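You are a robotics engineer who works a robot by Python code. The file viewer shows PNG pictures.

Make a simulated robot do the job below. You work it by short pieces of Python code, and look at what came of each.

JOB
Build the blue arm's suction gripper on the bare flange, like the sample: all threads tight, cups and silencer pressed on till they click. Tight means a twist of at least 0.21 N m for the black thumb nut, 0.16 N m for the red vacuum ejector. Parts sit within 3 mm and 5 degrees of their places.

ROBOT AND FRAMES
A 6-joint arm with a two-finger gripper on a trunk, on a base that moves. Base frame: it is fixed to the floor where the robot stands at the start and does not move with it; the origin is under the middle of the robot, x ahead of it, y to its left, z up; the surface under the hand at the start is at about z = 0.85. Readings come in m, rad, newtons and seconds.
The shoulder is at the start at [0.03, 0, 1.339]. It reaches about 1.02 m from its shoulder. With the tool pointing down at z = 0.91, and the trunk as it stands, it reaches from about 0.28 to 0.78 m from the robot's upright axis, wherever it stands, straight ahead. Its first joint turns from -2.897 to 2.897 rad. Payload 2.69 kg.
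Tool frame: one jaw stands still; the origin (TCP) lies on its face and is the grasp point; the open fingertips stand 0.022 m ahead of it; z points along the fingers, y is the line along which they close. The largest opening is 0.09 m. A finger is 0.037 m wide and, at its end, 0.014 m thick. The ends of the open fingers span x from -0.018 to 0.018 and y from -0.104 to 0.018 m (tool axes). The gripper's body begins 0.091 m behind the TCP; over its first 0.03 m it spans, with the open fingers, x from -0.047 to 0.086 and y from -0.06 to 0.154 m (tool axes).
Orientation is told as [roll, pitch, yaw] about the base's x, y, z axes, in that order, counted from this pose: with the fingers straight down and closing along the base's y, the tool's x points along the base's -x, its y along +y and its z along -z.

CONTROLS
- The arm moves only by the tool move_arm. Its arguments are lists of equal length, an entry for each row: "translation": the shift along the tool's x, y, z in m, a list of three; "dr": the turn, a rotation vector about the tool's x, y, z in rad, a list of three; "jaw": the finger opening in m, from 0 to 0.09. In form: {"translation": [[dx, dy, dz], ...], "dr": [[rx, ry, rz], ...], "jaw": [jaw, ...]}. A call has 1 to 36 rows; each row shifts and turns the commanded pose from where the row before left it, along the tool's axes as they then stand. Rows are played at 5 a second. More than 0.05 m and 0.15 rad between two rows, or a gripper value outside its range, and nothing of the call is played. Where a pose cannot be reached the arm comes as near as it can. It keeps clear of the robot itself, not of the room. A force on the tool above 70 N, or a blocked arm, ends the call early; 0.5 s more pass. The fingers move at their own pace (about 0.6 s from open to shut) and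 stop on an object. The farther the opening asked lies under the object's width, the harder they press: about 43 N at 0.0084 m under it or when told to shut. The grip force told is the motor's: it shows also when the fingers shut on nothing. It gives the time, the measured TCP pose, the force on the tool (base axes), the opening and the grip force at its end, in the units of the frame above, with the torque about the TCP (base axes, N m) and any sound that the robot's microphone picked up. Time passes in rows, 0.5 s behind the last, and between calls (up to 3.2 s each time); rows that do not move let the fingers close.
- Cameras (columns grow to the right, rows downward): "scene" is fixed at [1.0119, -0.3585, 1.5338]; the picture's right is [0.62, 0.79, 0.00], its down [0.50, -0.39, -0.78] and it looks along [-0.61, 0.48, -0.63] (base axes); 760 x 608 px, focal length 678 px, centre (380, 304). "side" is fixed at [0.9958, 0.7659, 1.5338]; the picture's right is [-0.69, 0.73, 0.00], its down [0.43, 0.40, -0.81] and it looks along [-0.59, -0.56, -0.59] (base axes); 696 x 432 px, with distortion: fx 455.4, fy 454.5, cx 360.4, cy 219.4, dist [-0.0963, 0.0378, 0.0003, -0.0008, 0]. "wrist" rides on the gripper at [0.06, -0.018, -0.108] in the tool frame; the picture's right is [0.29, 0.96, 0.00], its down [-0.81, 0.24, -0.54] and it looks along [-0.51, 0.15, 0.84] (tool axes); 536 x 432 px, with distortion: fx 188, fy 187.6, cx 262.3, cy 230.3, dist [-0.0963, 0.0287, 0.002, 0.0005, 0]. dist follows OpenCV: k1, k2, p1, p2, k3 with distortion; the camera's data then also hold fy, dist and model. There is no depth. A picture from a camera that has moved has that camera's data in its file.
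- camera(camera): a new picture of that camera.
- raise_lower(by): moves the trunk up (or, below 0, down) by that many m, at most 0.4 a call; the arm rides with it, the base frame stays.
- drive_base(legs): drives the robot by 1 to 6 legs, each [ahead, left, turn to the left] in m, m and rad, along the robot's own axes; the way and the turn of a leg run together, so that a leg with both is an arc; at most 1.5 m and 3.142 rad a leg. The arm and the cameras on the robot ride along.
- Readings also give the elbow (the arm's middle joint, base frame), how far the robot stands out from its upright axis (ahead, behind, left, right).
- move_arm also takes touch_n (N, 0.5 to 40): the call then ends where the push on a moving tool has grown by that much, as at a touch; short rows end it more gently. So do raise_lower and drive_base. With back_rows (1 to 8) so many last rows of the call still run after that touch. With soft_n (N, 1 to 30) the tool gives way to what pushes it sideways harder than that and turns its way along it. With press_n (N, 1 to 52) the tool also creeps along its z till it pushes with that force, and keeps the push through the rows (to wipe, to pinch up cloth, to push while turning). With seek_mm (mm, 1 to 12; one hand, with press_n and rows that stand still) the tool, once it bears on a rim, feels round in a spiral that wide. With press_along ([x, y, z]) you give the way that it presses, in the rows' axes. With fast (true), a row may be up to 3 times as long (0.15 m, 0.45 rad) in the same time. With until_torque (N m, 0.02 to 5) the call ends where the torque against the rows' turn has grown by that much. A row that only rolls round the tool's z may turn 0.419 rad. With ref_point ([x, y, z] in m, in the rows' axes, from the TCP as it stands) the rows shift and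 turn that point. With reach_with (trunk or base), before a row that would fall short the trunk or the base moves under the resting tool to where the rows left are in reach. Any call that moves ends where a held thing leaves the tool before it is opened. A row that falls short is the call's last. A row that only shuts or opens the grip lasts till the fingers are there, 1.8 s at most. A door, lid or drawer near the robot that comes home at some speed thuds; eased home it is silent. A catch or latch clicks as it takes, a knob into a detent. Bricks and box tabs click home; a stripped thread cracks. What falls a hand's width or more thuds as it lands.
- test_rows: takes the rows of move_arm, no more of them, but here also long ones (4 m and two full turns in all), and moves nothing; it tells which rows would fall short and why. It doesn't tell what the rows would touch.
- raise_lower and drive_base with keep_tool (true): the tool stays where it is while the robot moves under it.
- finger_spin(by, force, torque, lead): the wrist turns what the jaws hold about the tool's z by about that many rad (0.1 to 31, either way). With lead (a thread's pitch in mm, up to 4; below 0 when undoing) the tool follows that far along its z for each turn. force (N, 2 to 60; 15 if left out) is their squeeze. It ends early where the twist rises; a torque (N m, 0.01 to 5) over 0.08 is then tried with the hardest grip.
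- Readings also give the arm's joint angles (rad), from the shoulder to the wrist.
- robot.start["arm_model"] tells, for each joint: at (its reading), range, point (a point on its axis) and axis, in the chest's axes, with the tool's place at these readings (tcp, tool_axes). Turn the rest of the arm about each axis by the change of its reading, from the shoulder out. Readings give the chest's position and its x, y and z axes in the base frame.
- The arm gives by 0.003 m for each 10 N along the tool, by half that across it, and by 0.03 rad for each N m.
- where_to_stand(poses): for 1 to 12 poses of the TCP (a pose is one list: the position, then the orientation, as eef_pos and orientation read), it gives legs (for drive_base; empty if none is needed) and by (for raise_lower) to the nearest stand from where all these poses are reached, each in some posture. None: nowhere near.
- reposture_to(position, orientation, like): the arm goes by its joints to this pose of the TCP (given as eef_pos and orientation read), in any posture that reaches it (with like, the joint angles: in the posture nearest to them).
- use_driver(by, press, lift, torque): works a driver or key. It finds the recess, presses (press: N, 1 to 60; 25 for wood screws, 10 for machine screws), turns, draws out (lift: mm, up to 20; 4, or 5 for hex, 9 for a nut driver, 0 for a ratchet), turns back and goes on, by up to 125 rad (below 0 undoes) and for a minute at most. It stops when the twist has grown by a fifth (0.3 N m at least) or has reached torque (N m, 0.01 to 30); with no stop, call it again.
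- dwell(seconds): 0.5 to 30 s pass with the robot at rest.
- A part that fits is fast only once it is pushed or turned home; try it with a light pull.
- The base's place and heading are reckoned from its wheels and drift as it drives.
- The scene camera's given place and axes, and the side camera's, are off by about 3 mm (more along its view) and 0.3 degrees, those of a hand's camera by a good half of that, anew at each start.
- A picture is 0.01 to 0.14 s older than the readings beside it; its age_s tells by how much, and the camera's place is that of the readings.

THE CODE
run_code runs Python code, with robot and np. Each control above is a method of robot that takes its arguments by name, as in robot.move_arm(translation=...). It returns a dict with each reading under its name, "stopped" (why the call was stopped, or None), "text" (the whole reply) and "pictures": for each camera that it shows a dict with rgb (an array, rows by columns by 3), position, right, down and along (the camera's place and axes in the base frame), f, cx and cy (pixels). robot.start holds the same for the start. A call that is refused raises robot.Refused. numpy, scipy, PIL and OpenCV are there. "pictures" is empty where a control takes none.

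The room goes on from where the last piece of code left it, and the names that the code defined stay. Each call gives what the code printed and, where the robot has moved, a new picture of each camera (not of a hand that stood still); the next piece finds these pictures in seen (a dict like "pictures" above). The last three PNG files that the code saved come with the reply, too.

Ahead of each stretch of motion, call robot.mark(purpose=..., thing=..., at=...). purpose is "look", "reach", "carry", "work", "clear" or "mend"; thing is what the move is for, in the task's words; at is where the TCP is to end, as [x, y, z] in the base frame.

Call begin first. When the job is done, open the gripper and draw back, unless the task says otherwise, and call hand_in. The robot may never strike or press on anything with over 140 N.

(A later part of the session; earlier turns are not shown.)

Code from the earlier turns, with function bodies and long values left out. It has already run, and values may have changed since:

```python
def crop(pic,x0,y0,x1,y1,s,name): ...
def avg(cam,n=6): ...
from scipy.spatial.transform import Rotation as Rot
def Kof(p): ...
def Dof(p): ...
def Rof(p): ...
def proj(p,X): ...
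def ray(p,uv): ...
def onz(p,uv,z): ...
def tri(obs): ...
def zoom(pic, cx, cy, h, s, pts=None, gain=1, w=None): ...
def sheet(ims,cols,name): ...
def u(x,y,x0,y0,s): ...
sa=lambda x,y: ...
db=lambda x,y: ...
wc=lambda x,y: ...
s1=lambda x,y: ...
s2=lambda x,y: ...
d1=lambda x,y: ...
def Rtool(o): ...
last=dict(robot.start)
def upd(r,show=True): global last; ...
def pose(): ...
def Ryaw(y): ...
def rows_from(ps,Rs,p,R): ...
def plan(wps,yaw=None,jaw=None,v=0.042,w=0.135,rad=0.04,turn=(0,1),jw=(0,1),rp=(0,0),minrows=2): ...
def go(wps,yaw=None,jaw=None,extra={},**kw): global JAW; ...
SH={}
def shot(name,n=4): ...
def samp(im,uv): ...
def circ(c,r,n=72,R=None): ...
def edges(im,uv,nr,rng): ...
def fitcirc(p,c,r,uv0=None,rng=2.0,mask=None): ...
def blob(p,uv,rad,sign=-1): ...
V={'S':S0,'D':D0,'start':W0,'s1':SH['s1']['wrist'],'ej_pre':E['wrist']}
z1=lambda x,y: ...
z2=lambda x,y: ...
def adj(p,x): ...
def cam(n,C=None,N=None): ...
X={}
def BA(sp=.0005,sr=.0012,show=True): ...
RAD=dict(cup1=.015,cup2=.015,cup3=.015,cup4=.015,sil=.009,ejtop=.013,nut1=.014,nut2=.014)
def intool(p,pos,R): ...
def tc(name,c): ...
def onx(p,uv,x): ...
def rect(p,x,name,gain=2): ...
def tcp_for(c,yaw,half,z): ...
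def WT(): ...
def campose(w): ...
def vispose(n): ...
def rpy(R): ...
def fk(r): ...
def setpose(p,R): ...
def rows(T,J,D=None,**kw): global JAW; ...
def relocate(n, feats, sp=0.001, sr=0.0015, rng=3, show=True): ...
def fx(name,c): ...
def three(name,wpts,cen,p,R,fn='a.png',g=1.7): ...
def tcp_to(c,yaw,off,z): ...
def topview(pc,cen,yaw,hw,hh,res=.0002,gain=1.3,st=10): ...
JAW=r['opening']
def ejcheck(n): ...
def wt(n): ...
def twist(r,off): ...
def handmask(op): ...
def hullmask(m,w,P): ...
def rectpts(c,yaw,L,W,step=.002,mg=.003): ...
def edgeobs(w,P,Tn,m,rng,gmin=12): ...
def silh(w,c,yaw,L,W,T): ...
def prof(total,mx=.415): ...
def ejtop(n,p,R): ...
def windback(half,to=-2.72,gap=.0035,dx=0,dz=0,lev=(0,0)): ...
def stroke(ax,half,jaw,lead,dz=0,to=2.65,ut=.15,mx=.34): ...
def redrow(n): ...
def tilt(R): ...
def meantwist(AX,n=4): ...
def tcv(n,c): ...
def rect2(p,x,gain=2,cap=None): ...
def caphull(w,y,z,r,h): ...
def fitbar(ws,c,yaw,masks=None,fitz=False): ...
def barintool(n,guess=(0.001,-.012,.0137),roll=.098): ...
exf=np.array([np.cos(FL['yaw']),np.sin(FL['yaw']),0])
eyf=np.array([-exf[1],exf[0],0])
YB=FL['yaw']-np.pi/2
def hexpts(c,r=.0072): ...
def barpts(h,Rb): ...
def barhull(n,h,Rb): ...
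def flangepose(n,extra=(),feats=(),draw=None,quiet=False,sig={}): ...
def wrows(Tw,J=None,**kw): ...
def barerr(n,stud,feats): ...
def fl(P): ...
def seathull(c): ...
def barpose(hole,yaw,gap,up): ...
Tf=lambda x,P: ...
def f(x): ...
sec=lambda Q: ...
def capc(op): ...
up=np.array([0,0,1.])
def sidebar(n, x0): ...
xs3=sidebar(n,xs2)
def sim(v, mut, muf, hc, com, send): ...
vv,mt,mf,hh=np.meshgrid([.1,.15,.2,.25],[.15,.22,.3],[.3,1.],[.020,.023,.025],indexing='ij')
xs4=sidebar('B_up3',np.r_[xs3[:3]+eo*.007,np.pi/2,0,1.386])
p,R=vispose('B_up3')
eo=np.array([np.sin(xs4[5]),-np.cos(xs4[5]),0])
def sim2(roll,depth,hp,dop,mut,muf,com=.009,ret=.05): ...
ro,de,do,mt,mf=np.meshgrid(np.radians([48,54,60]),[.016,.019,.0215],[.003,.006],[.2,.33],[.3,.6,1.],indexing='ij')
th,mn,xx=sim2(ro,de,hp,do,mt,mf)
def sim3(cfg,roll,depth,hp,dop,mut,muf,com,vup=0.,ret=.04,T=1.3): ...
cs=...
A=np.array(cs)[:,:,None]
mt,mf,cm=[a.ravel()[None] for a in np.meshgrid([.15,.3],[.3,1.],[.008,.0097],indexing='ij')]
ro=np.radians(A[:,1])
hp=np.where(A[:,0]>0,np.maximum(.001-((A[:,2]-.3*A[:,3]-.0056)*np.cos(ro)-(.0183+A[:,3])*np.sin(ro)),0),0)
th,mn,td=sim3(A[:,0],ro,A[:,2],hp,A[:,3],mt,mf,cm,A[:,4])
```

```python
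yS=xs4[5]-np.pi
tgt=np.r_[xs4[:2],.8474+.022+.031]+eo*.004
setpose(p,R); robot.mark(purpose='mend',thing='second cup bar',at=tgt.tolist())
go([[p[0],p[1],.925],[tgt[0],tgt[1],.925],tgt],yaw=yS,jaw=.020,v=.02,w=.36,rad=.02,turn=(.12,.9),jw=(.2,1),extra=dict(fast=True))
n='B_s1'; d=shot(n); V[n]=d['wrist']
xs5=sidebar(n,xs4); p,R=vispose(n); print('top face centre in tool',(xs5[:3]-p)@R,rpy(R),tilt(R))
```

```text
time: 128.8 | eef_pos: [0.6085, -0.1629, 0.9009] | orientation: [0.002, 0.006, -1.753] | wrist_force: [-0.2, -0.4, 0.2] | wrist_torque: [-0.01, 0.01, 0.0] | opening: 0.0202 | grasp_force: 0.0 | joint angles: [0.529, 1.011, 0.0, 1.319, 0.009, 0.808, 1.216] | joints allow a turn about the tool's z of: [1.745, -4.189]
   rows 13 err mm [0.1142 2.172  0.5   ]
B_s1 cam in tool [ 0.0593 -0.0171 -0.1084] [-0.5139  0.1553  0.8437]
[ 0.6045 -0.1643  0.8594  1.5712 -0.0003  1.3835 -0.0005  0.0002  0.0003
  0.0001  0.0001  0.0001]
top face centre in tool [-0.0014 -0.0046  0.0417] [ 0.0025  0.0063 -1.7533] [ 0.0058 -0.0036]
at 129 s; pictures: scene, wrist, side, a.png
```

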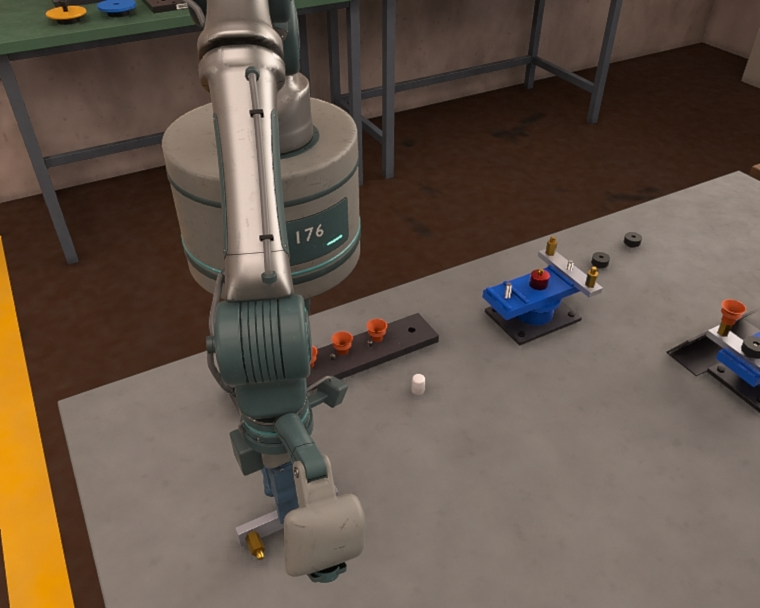

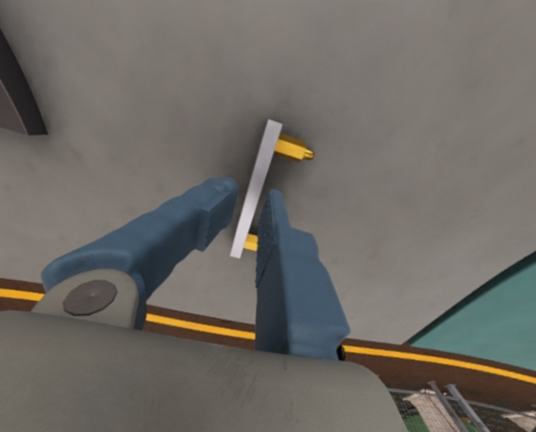

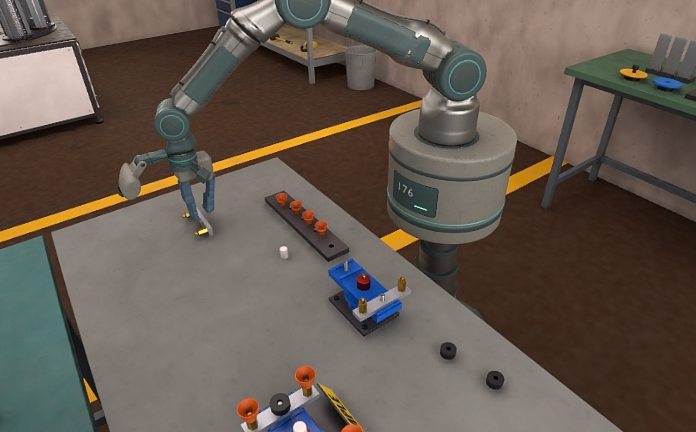

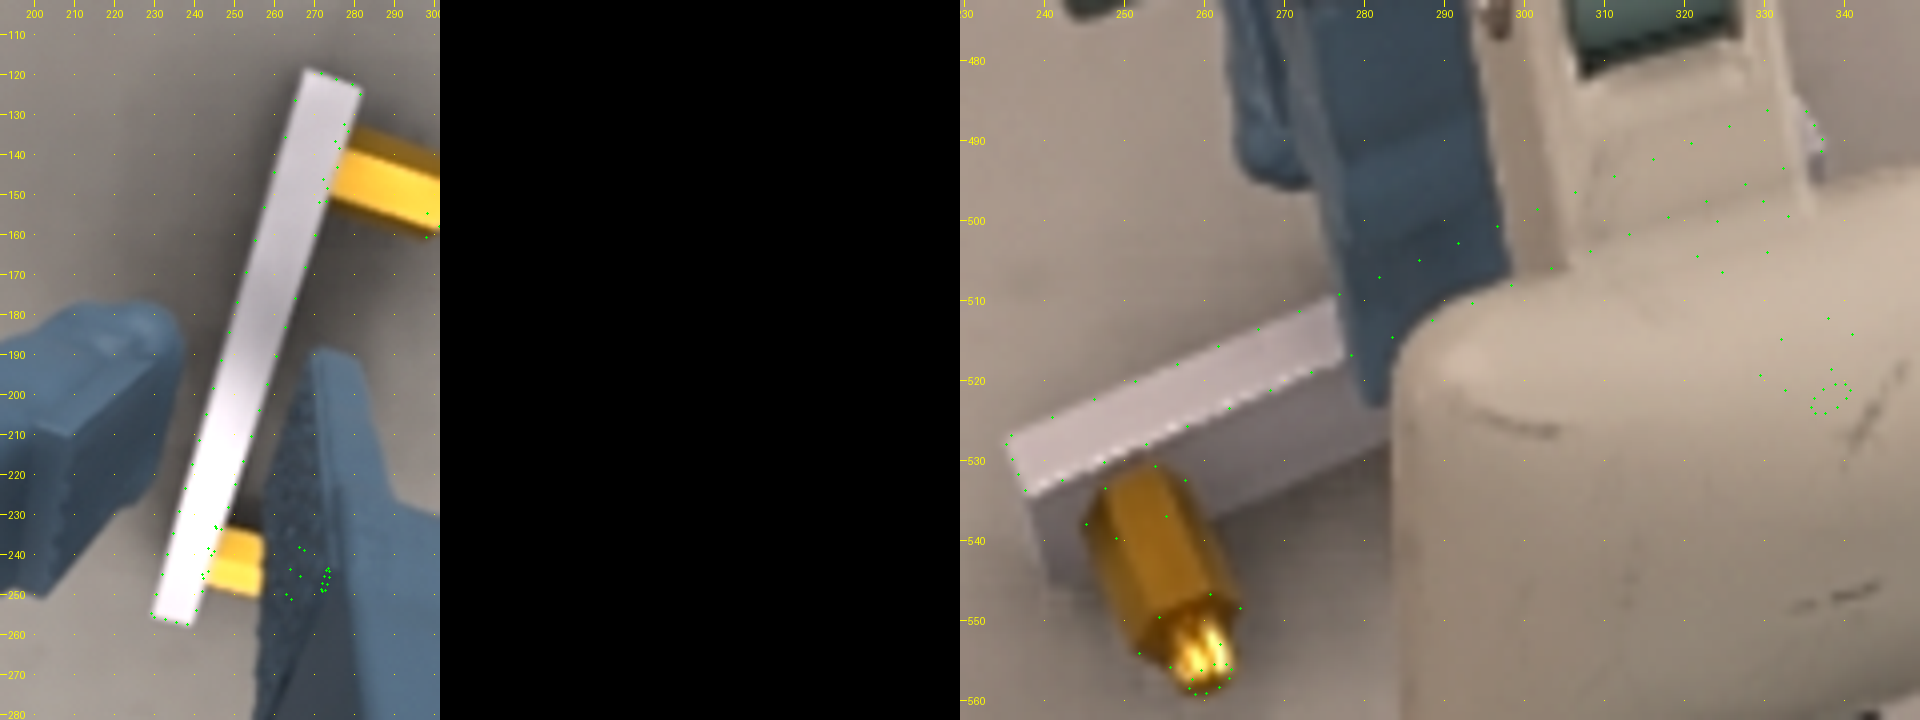

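```python
robot.mark(purpose='mend',thing='second cup bar',at=(p+R@[-.001,-.0044,.026]).tolist())
r=rows([[-.001,0,.007],[0,-.001,.012],[0,-.0015,.007],[0,-.0017,0],[0,0,0],[0,0,0]],[JAW]*5+[.005])
n='B_s2'; d=shot(n); V[n]=d['wrist']
xs6=sidebar(n,xs5); p,R=vispose(n); ft=(xs6[:3]-p)@R; print('top face centre in tool',ft,rpy(R))
PV=ft+[0,-.010,.012]; Rl=Rtool([.59,0,YB]); spot=np.array([.60,-.02,.8474])
tgt=spot+[0,0,.010]-Rl@PV; setpose(p,R)
a=plan([p+[0,0,.04],tgt+[0,0,.035],tgt],yaw=YB,rp=(.59,0),turn=(.1,.85),v=.03,rad=.03); print(len(a['jaw']),robot.test_rows(**a)['text'])
```

```text
time: 130.7 | eef_pos: [0.6043, -0.165, 0.8752] | orientation: [-0.001, 0.006, -1.751] | wrist_force: [-0.2, -0.6, -0.1] | mean force: [-0.17, 0.19, -0.18] | wrist_torque: [-0.03, 0.0, -0.04] | opening: 0.009 | grasp_force: 27.7 | joint angles: [0.534, 1.051, 0.0, 1.316, 0.009, 0.773, 1.21] | joints allow a turn about the tool's z of: [1.745, -4.189]
B_s2 cam in tool [ 0.0592 -0.0163 -0.1071] [-0.5124  0.1537  0.8449]
[ 0.6052 -0.1646  0.8593  1.5714  0.0003  1.3876 -0.0008 -0.0006 -0.0004
 -0.0002  0.0001 -0.    ]
top face centre in tool [ 0.0003 -0.0001  0.0148] [-0.0021  0.0085 -1.752 ]
17 every row is in reach
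at 131 s; pictures: scene, wrist, side, a.png
```

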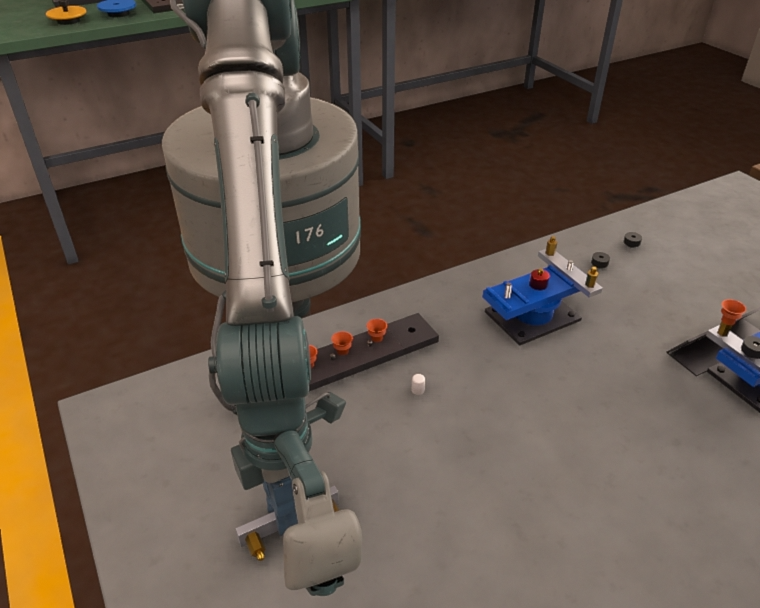

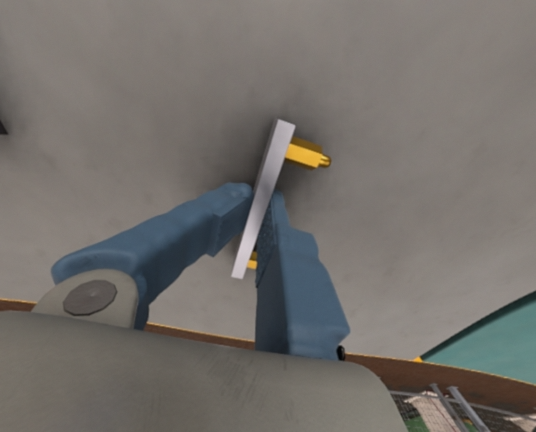

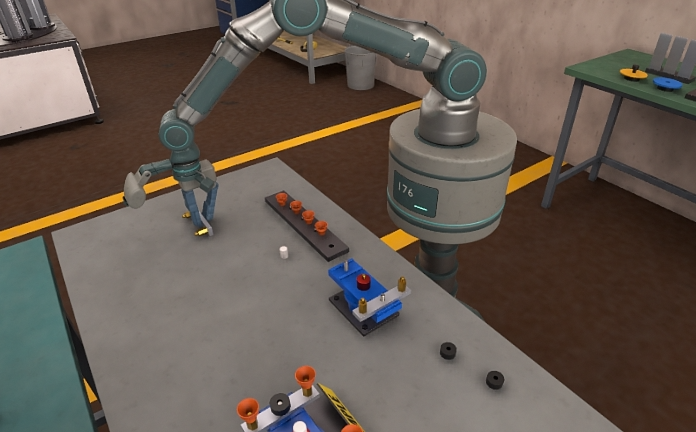

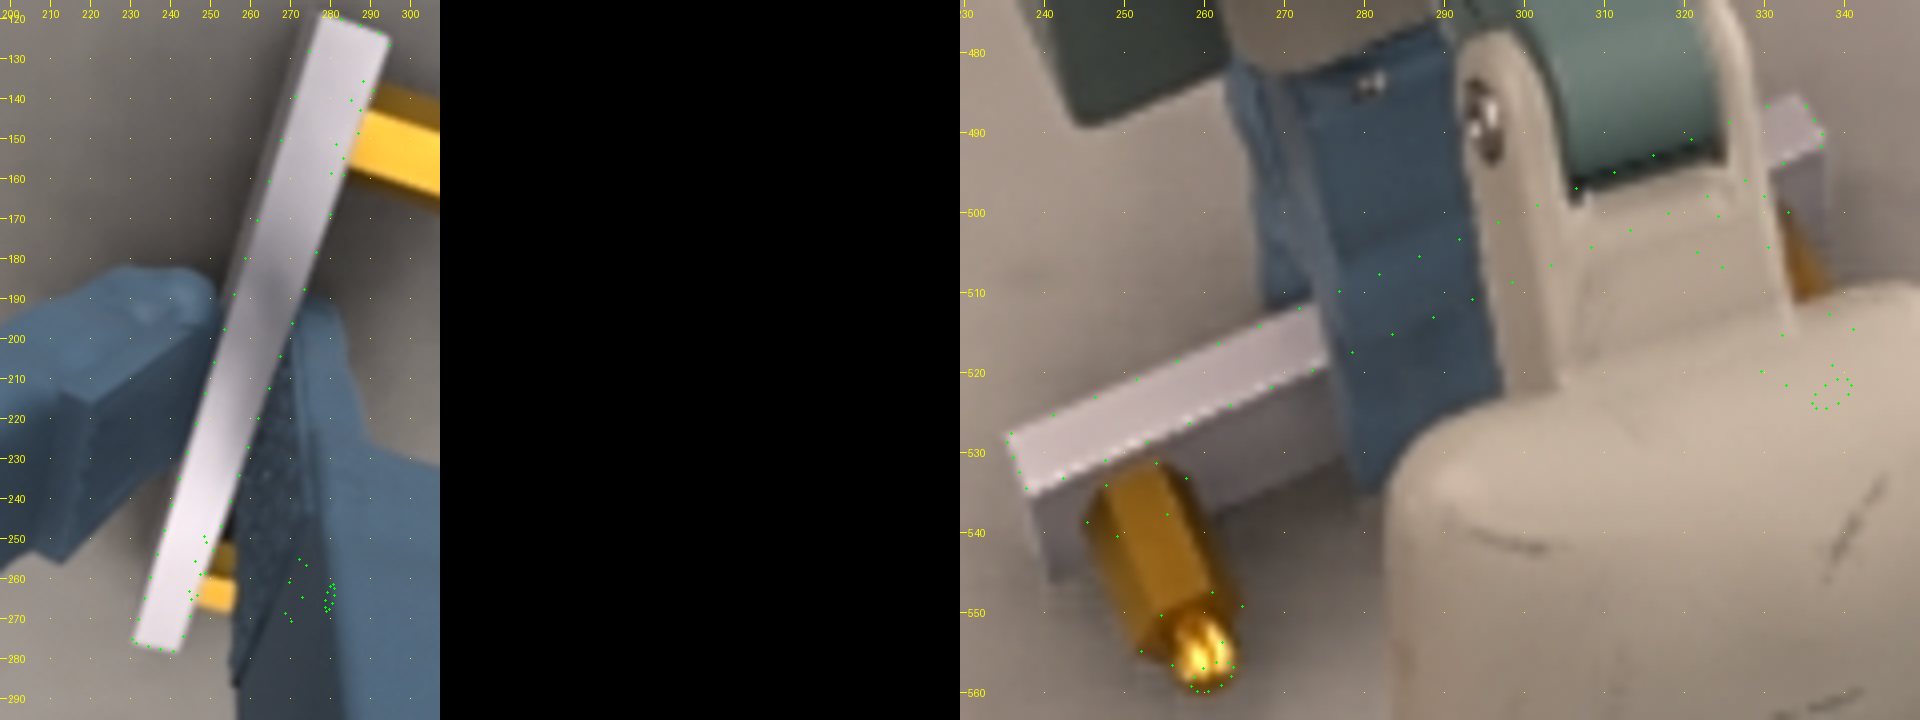

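```python
robot.mark(purpose='mend',thing='second cup bar',at=(tgt-[0,0,.009]).tolist())
go([p+[0,0,.04],tgt+[0,0,.035],tgt],yaw=YB,rp=(.58,.005),turn=(.1,.85),v=.03,rad=.03)
wrows([-up*.002]*3+[-up*.001]*8,touch_n=3)
n='B_s3'; d=shot(n); V[n]=d['wrist']; p,R=vispose(n); print('pivot',p+R@PV,rpy(R))
Bt=np.array([[x,y,z] for x in(-.06,.06) for y in(0,-.01) for z in(-.012,.012)])+ft
Sx=fx(n,'scene'); sheet([zoom(Sx,*proj(Sx,p+R@ft)[0],50,7,proj(Sx,Bt@R.T+p),1.4),zoom(wt(n),262,198,87,4,proj(WT(),Bt),1.2,w=70)],2,'a.png')
```

```text
time: 134.5 | eef_pos: [0.5986, -0.0261, 0.886] | orientation: [0.579, 0.002, -0.169] | wrist_force: [-0.1, -0.1, -1.7] | wrist_torque: [0.0, 0.01, 0.0] | opening: 0.009 | grasp_force: 26.8 | joint angles: [0.539, 1.042, 0.0, 1.438, 0.649, 1.0, -0.824] | joints allow a turn about the tool's z of: [3.84, -2.094]
   rows 17 err mm [-0.6097  0.438   0.6953]
time: 136.7 | eef_pos: [0.5979, -0.0258, 0.8762] | orientation: [0.577, 0.003, -0.172] | wrist_force: [0.2, -1.4, -1.6] | wrist_torque: [-0.02, 0.04, 0.03] | opening: 0.009 | grasp_force: 27.3 | joint angles: [0.539, 1.059, 0.0, 1.431, 0.654, 0.991, -0.831] | joints allow a turn about the tool's z of: [3.84, -2.094] | stopped in row 9: the force on the tool changed by as much as was asked; the commanded pose now lies on the row's line, as far along as the tool got
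B_s3 cam in tool [ 0.0601 -0.0184 -0.1084] [-0.5125  0.1541  0.8447]
pivot [ 0.598  -0.0198  0.8483] [ 0.5763  0.005  -0.1713]
at 137 s; pictures: scene, wrist, side, a.png
```

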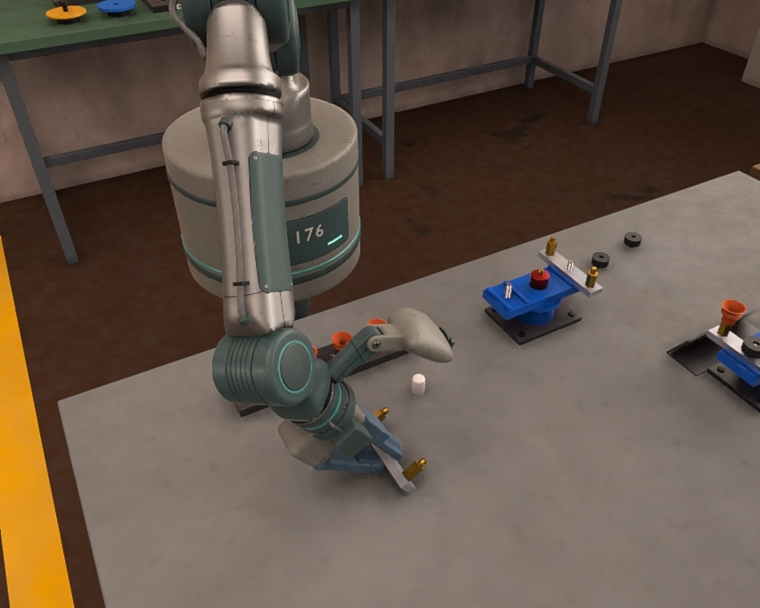

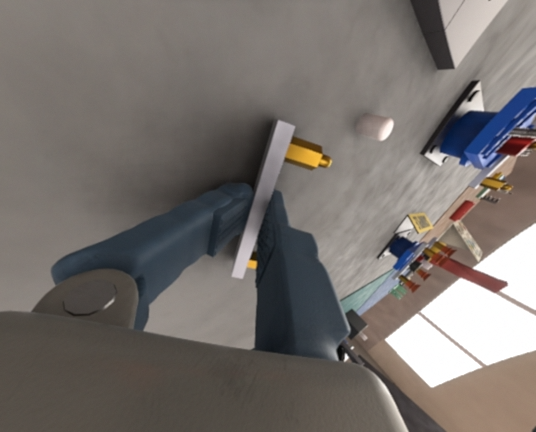

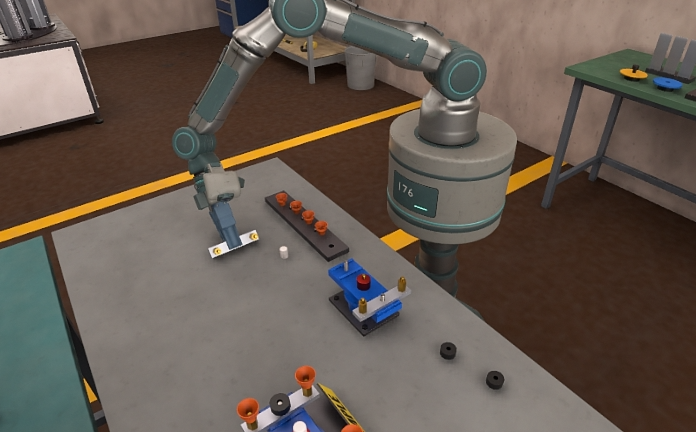

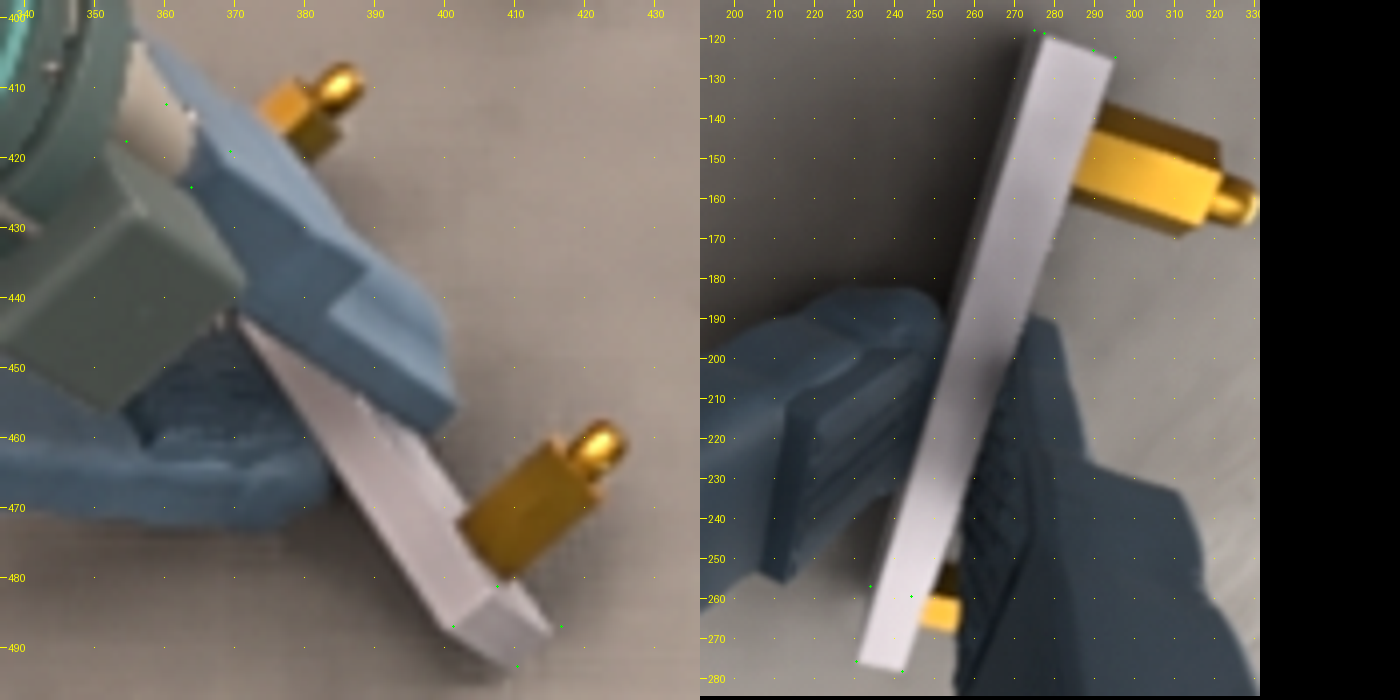

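```python
robot.mark(purpose='mend',thing='second cup bar',at=(p-.018*exf+up*.009).tolist())
wrows([up*.001,up*0]+[-exf*.003+up*.0013]*6,[.005]+[.0145]*7)
n='B_s4'; d=shot(n); V[n]=d['wrist']; p,R=vispose(n)
```

```text
time: 138.8 | eef_pos: [0.5961, -0.042, 0.8845] | orientation: [0.579, 0.005, -0.172] | wrist_force: [-0.1, 0.2, 0.3] | wrist_torque: [0.04, 0.01, -0.01] | opening: 0.0144 | grasp_force: 0.0 | joint angles: [0.564, 1.058, 0.0, 1.407, 0.632, 1.023, -0.826] | joints allow a turn about the tool's z of: [3.84, -2.094]
B_s4 cam in tool [ 0.06   -0.0195 -0.1075] [-0.5129  0.1571  0.8439]
at 139 s; pictures: scene, wrist, side
```

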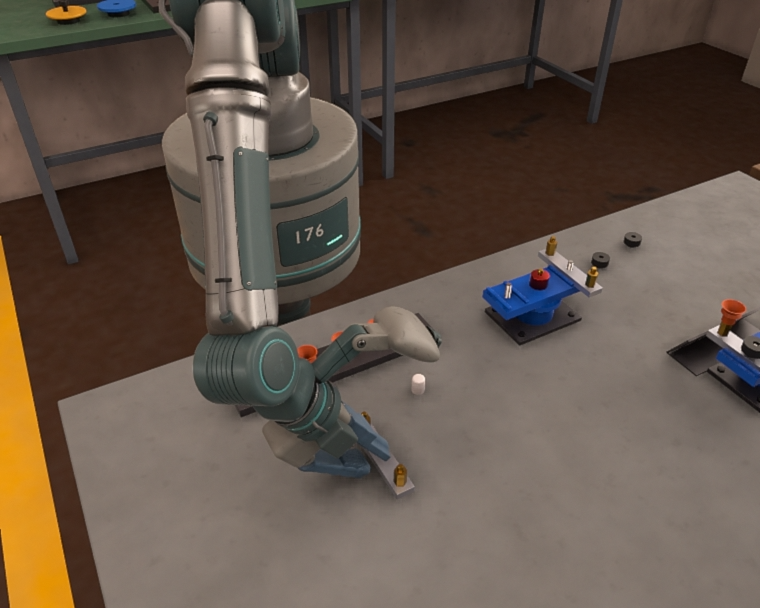

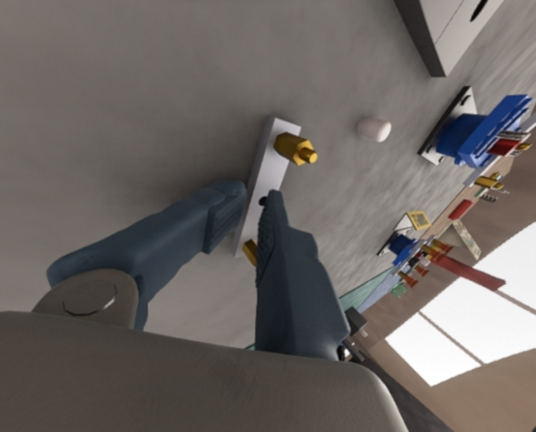

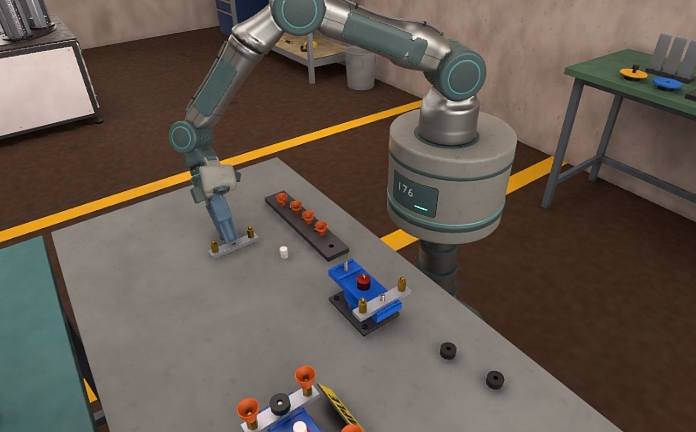

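```python
c0=np.array([.598,-.0198,.8574])-.012*exf
c1=onz(fx(n,'scene'),(406.5,488),.8574)+eyf*.06; print(c0,c1)
x=fitbar([fx(n,'scene'),fx(n,'side')],c1,YB); cB=x[:3].copy(); yB=x[3]
ROLL=.11
def barpose(hole,yaw,gap,up_):
    Rr=Rtool([ROLL,0,yaw]); ey=np.array([-np.sin(yaw),np.cos(yaw),0])
    return hole+ey*(.012+gap)+[0,0,up_]-Rr@np.array([0,0,.0138])
tgt=barpose(cB,yB,.0022,.014); setpose(p,R)
robot.mark(purpose='reach',thing='second cup bar',at=tgt.tolist())
go([p+[0,0,.018],tgt+[0,0,.012],tgt],yaw=yB,rp=(ROLL,0),jaw=.029,turn=(.15,.9),jw=(.4,1),v=.015,w=.11,rad=.008)
n='B_pre2'; d=shot(n); V[n]=d['wrist']; p,R=vispose(n)
cw=onz(cam(n),fitcirc(cam(n),cB,.0045,rng=3)[0],.8574); print(cw)
xw=fitbar([cam(n)],cw,yB,[handmask(.029)],fitz=True); print('hole in tool',(xw[:3]-p)@R,rpy(R))
```

```text
[ 0.596  -0.0316  0.8574] [ 0.595  -0.0239  0.8574]
bar [ 0.597  -0.0264  0.8574 -0.1753] 168 0.1
time: 140.8 | eef_pos: [0.5967, -0.014, 0.8862] | orientation: [0.104, -0.006, -0.175] | wrist_force: [0.6, 0.1, 0.7] | wrist_torque: [0.04, -0.01, 0.03] | opening: 0.0293 | grasp_force: 0.0 | joint angles: [0.36, 0.909, 0.0, 1.609, 0.175, 0.641, -0.326] | joints allow a turn about the tool's z of: [3.316, -2.618]
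   rows 8 err mm [-2.5083 -0.0739  1.0839]
B_pre2 cam in tool [ 0.0604 -0.0187 -0.1079] [-0.5124  0.1564  0.8444]
[ 0.5944 -0.0255  0.8574]
bar [ 0.5951 -0.0256  0.8572 -0.1705] 79 0.06
hole in tool [-0.0012 -0.0145  0.0274] [ 0.1055 -0.0039 -0.1746]
at 141 s; pictures: scene, wrist, side
```

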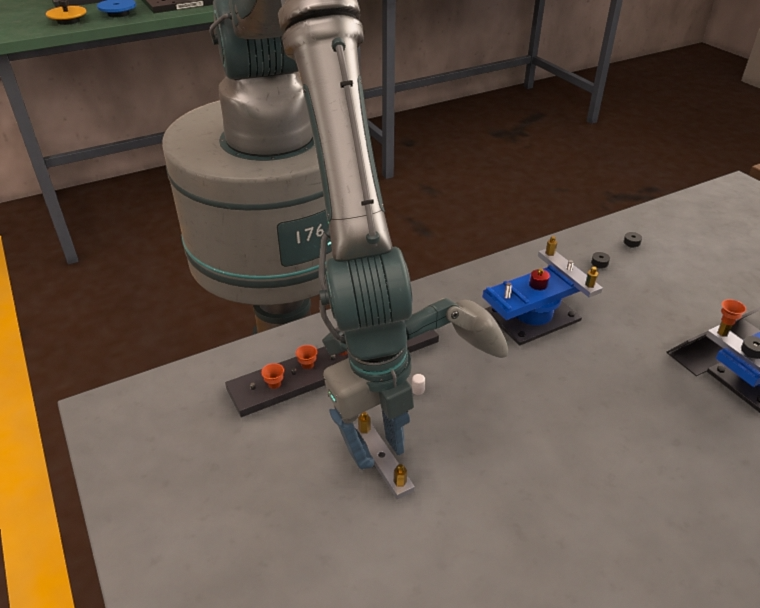

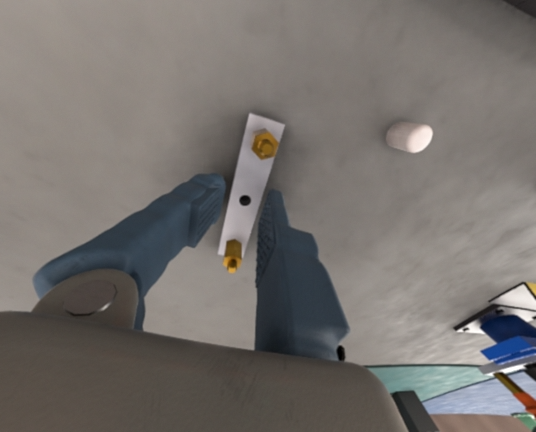

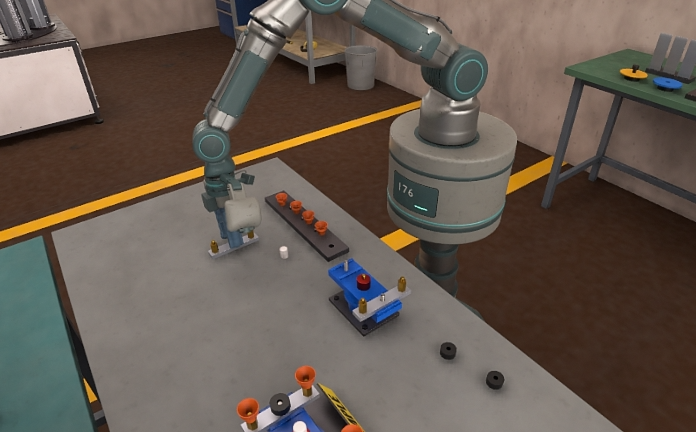

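```python
robot.mark(purpose='reach',thing='second cup bar',at=barpose(cB,yB,0,0).tolist())
dn=np.array([0,0,-1.])@R
rows([dn*.004+[-.0004,.0003,0]]*2+[dn*.003]+[dn*.001]*8,JAW,touch_n=3)
n='B_t2'; d=shot(n); V[n]=d['wrist']; p,R=vispose(n)
cw=onz(cam(n),fitcirc(cam(n),cB,.0045,rng=3)[0],.8574)
xw=fitbar([cam(n)],cw,yB,[handmask(.029)],fitz=True); h=(xw[:3]-p)@R; print('hole in tool',h,rpy(R))
if h[2]<.0145:
    r=rows([[0,min(h[1]+.0125,0),float(np.clip(h[2]-.0118,0,.0013))],[0,0,0],[0,0,0]],[JAW,JAW,.018])
    n='B_g2'; d=shot(n); V[n]=d['wrist']; p,R=vispose(n)
    cw=onz(cam(n),fitcirc(cam(n),cB,.0045,rng=3)[0],.8574)
    xw=fitbar([cam(n)],cw,yB,[handmask(.023)],fitz=True); hb=(xw[:3]-p)@R; Rb=R.T@Rot.from_euler('z',xw[3]).as_matrix(); print('hole in tool',hb,rpy(R))
```

```text
time: 143.2 | eef_pos: [0.5989, -0.0128, 0.8723] | orientation: [0.104, -0.004, -0.175] | wrist_force: [0.3, 0.7, 2.5] | wrist_torque: [0.01, 0.01, 0.02] | opening: 0.0293 | grasp_force: 0.0 | joint angles: [0.358, 0.941, 0.0, 1.595, 0.178, 0.627, -0.332] | joints allow a turn about the tool's z of: [3.316, -2.618] | stopped in row 9: the force on the tool changed by as much as was asked; the commanded pose now lies on the row's line, as far along as the tool got
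B_t2 cam in tool [ 0.0581 -0.0196 -0.1076] [-0.5127  0.1556  0.8444]
bar [ 0.5978 -0.0264  0.8576 -0.1702] 71 0.07
hole in tool [ 0.0002 -0.0139  0.0128] [ 0.1046 -0.0023 -0.1745]
time: 144.3 | eef_pos: [0.5989, -0.0159, 0.8719] | orientation: [0.109, -0.002, -0.176] | wrist_force: [-0.1, 1.0, 1.1] | mean force: [0.07, 1.3, 1.75] | wrist_torque: [0.05, -0.09, 0.02] | opening: 0.0228 | grasp_force: 25.7 | joint angles: [0.361, 0.941, 0.0, 1.592, 0.182, 0.632, -0.337] | joints allow a turn about the tool's z of: [3.316, -2.618]
B_g2 cam in tool [ 0.0596 -0.0177 -0.1082] [-0.5126  0.1531  0.8449]
bar [ 0.5971 -0.0259  0.8577 -0.1722] 60 0.09
hole in tool [ 0.0001 -0.012   0.0131] [ 0.106  -0.0004 -0.1746]
at 144 s; pictures: scene, wrist, side
```

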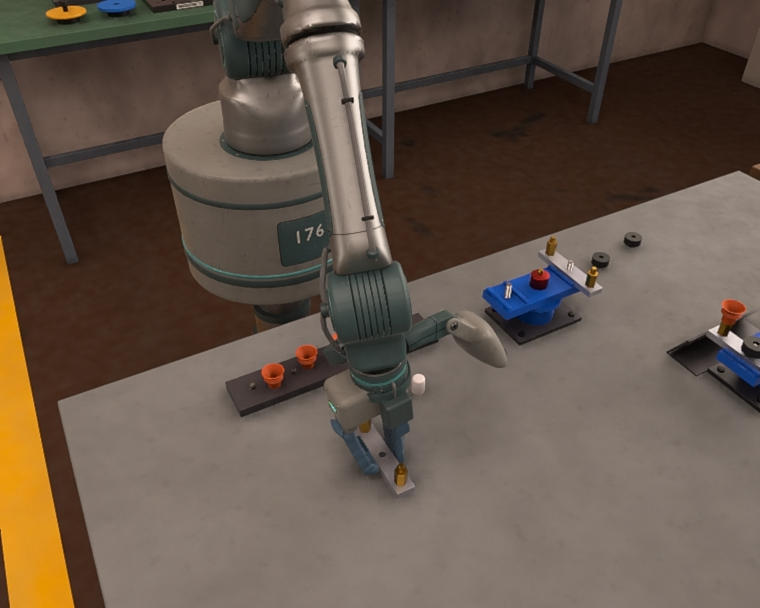

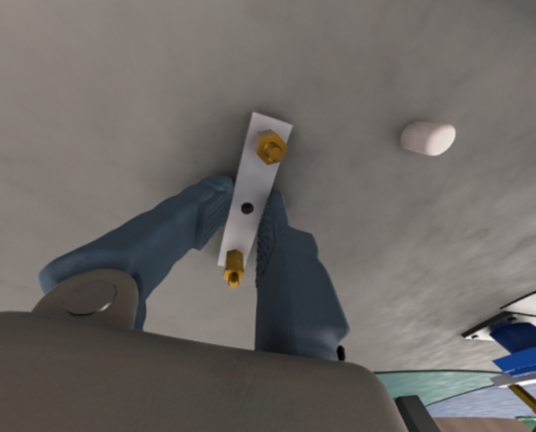

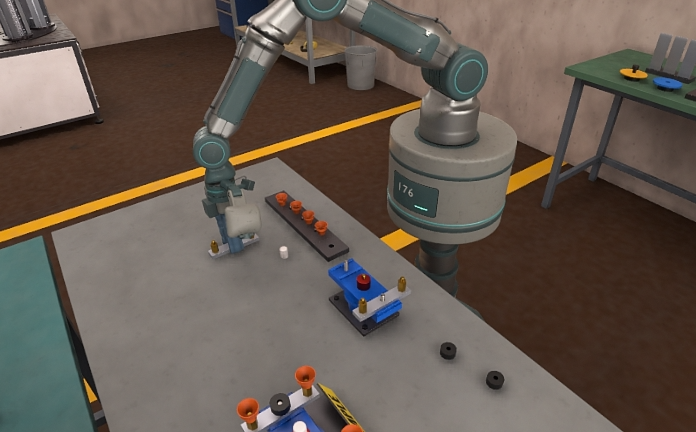

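```python
def barhull(n,h,Rb):
    p,R=campose(SH[n]['wrist']); return (np.array([[x,y,z] for x in(-.062,.062) for y in(-.015,.015) for z in(0,-.010)])@Rb.T+h)@R.T+p
def barerr(n,stud,feats=()):
    shot(n); p,R=flangepose(n,[barhull(n,hb,Rb)],feats=feats,sig=dict(nut1=1,nut2=1),draw='b.png')
    h=onz(WT(),fitcirc(wt(n),hb,.0044)[0],hb[2]); e=p+R@(hb+Rb@[0,0,-.010])-X[stud]
    print('hole in tool',h,'hole bottom - stud',e,'bar rot',Rot.from_matrix(R@Rb).as_euler('xyz'))
    three(n,np.r_[barpts(hb,Rb)@R.T+p,[X[stud]]],p+R@hb,p,R,g=1.4); return e,p,R
X['ejnip']=X['hole']+[0,0,.029]; RAD['ejnip']=.003
o=[(cam(m),fitcirc(cam(m),X['ejnip'],.003)[0]) for m in('A_hov','A_h2','ej_tight')]; print(tri(o),X['ejnip'])
setpose(p,R); Rt=Rot.from_euler('z',YB-.002).as_matrix()@Rb.T; o=rpy(Rt)
tgt=X['stud1top']+[0,0,.019]-Rt@hb
robot.mark(purpose='carry',thing='second cup bar',at=tgt.tolist())
go([[p[0],p[1],.965],[tgt[0],tgt[1],.992],tgt],yaw=o[2],rp=o[:2],rad=.045,v=.033)
e,p,R=barerr('B_hov','stud1top',('stud2top','ejnip'))
```

```text
(array([0.5272, 0.3301, 0.9395]), [array([-0. ,  0.1]), array([-0. ,  0.1]), array([ 0.2, -0.2])]) [0.5274 0.3299 0.9386]
time: 148.5 | eef_pos: [0.5171, 0.2826, 0.9638] | orientation: [0.106, -0.003, -0.176] | wrist_force: [0.5, 0.6, -0.4] | wrist_torque: [-0.01, 0.02, -0.02] | opening: 0.0228 | grasp_force: 24.9 | joint angles: [-0.176, 0.592, 0.0, 2.009, 0.206, 0.51, 0.171] | joints allow a turn about the tool's z of: [2.793, -3.142]
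   rows 15 err mm [-2.3334 -0.235  -3.1184]
B_hov cam in tool [ 0.0572 -0.0176 -0.1084] [-0.5128  0.156   0.8442]
B_hov pose [0.519  0.2834 0.9647] [ 0.1072 -0.0014 -0.1754] corr [ 0.6 -0.3 -0.6  0.  -0.2 -0. ] n 32 med 0.1 pts [[0.0, -0.0], [0.1, -0.2]]
hole in tool [ 0.0003 -0.0118  0.0131] hole bottom - stud [-0.0004  0.0006  0.0068] bar rot [ 0.0011 -0.0009 -0.173 ]
at 148 s; pictures: scene, wrist, side, b.png, a.png
```

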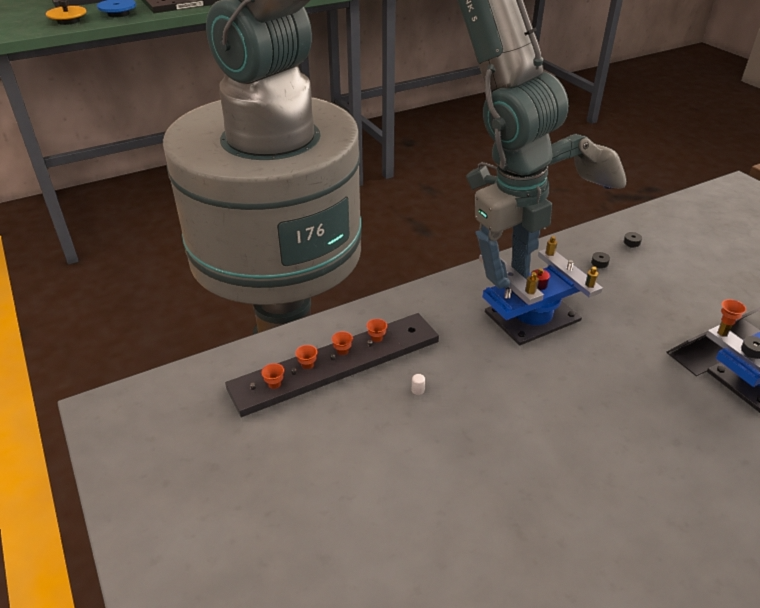

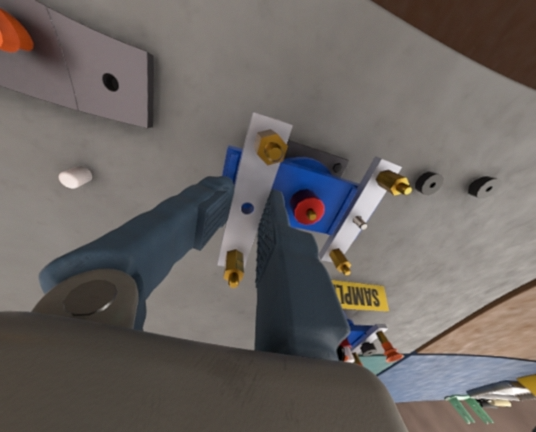

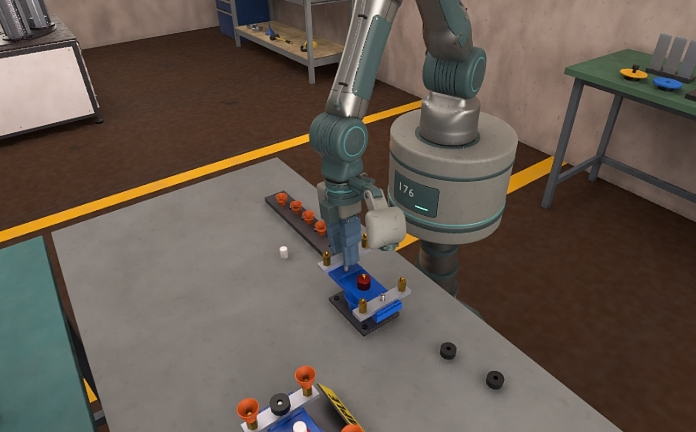

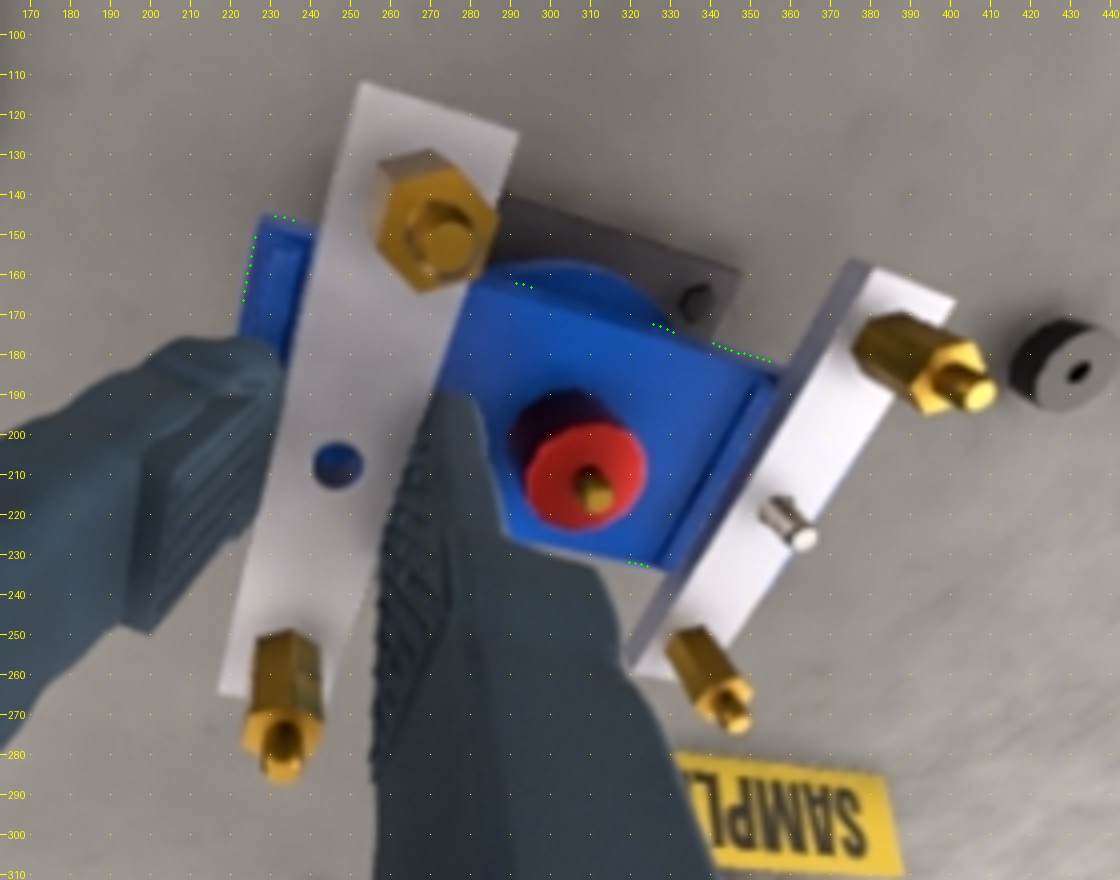

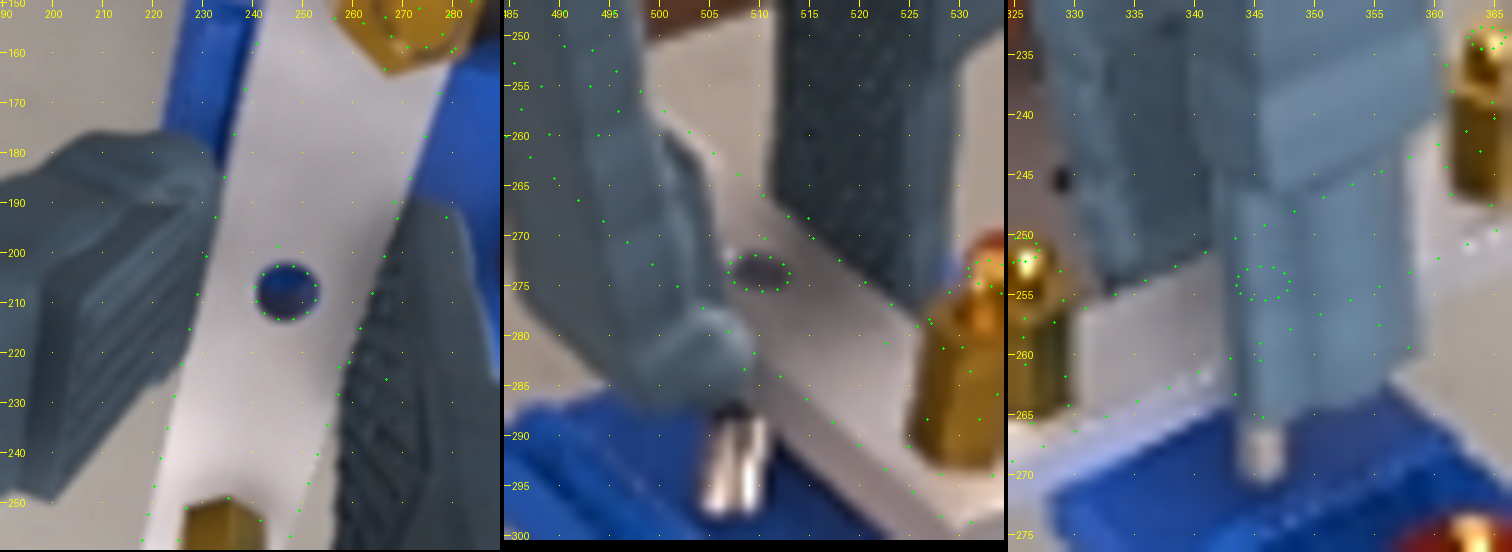

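```python
X['ejnip']=X['hole']+[0,0,.030]; hb=np.array([.0002,-.0119,.0131])
robot.mark(purpose='carry',thing='second cup bar',at=(p-e-[0,0,.019]).tolist())
wrows([[.0004,-.0005,-.002],[0,0,-.003]]+[[0,0,-.0015]]*3+[[0,0,-.0035]]*4+[[0,0,-.001]]*7,touch_n=4)
e,p,R=barerr('B_h2','stud1top',('stud2top','ejnip'))
sheet([zoom(wt(m),247,210,14,16,None,1.6) for m in('A_h3','A_h4','B_h2')],3,'b.png')
```

```text
time: 151.8 | eef_pos: [0.5188, 0.2823, 0.9381] | orientation: [0.106, -0.001, -0.176] | wrist_force: [-1.4, 0.8, -0.9] | wrist_torque: [0.02, 0.01, -0.04] | opening: 0.0228 | grasp_force: 24.9 | joint angles: [-0.173, 0.646, 0.0, 2.004, 0.227, 0.463, 0.145] | joints allow a turn about the tool's z of: [2.793, -3.142] | stopped in row 14: the force on the tool changed by as much as was asked; the commanded pose now lies on the row's line, as far along as the tool got
B_h2 cam in tool [ 0.0581 -0.018  -0.11  ] [-0.5124  0.156   0.8445]
B_h2 pose [0.5204 0.2817 0.9391] [ 0.1066  0.001  -0.1753] corr [-0.6 -0.4  0.7 -0.1  0.3  0. ] n 32 med 0.17 pts [[-0.1, -0.2], [-0.9, 0.0]]
hole in tool [ 0.0003 -0.0111  0.0131] hole bottom - stud [ 0.0008 -0.001  -0.0189] bar rot [ 0.0006  0.0015 -0.173 ]
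at 152 s; pictures: scene, wrist, side, a.png, b.png
```

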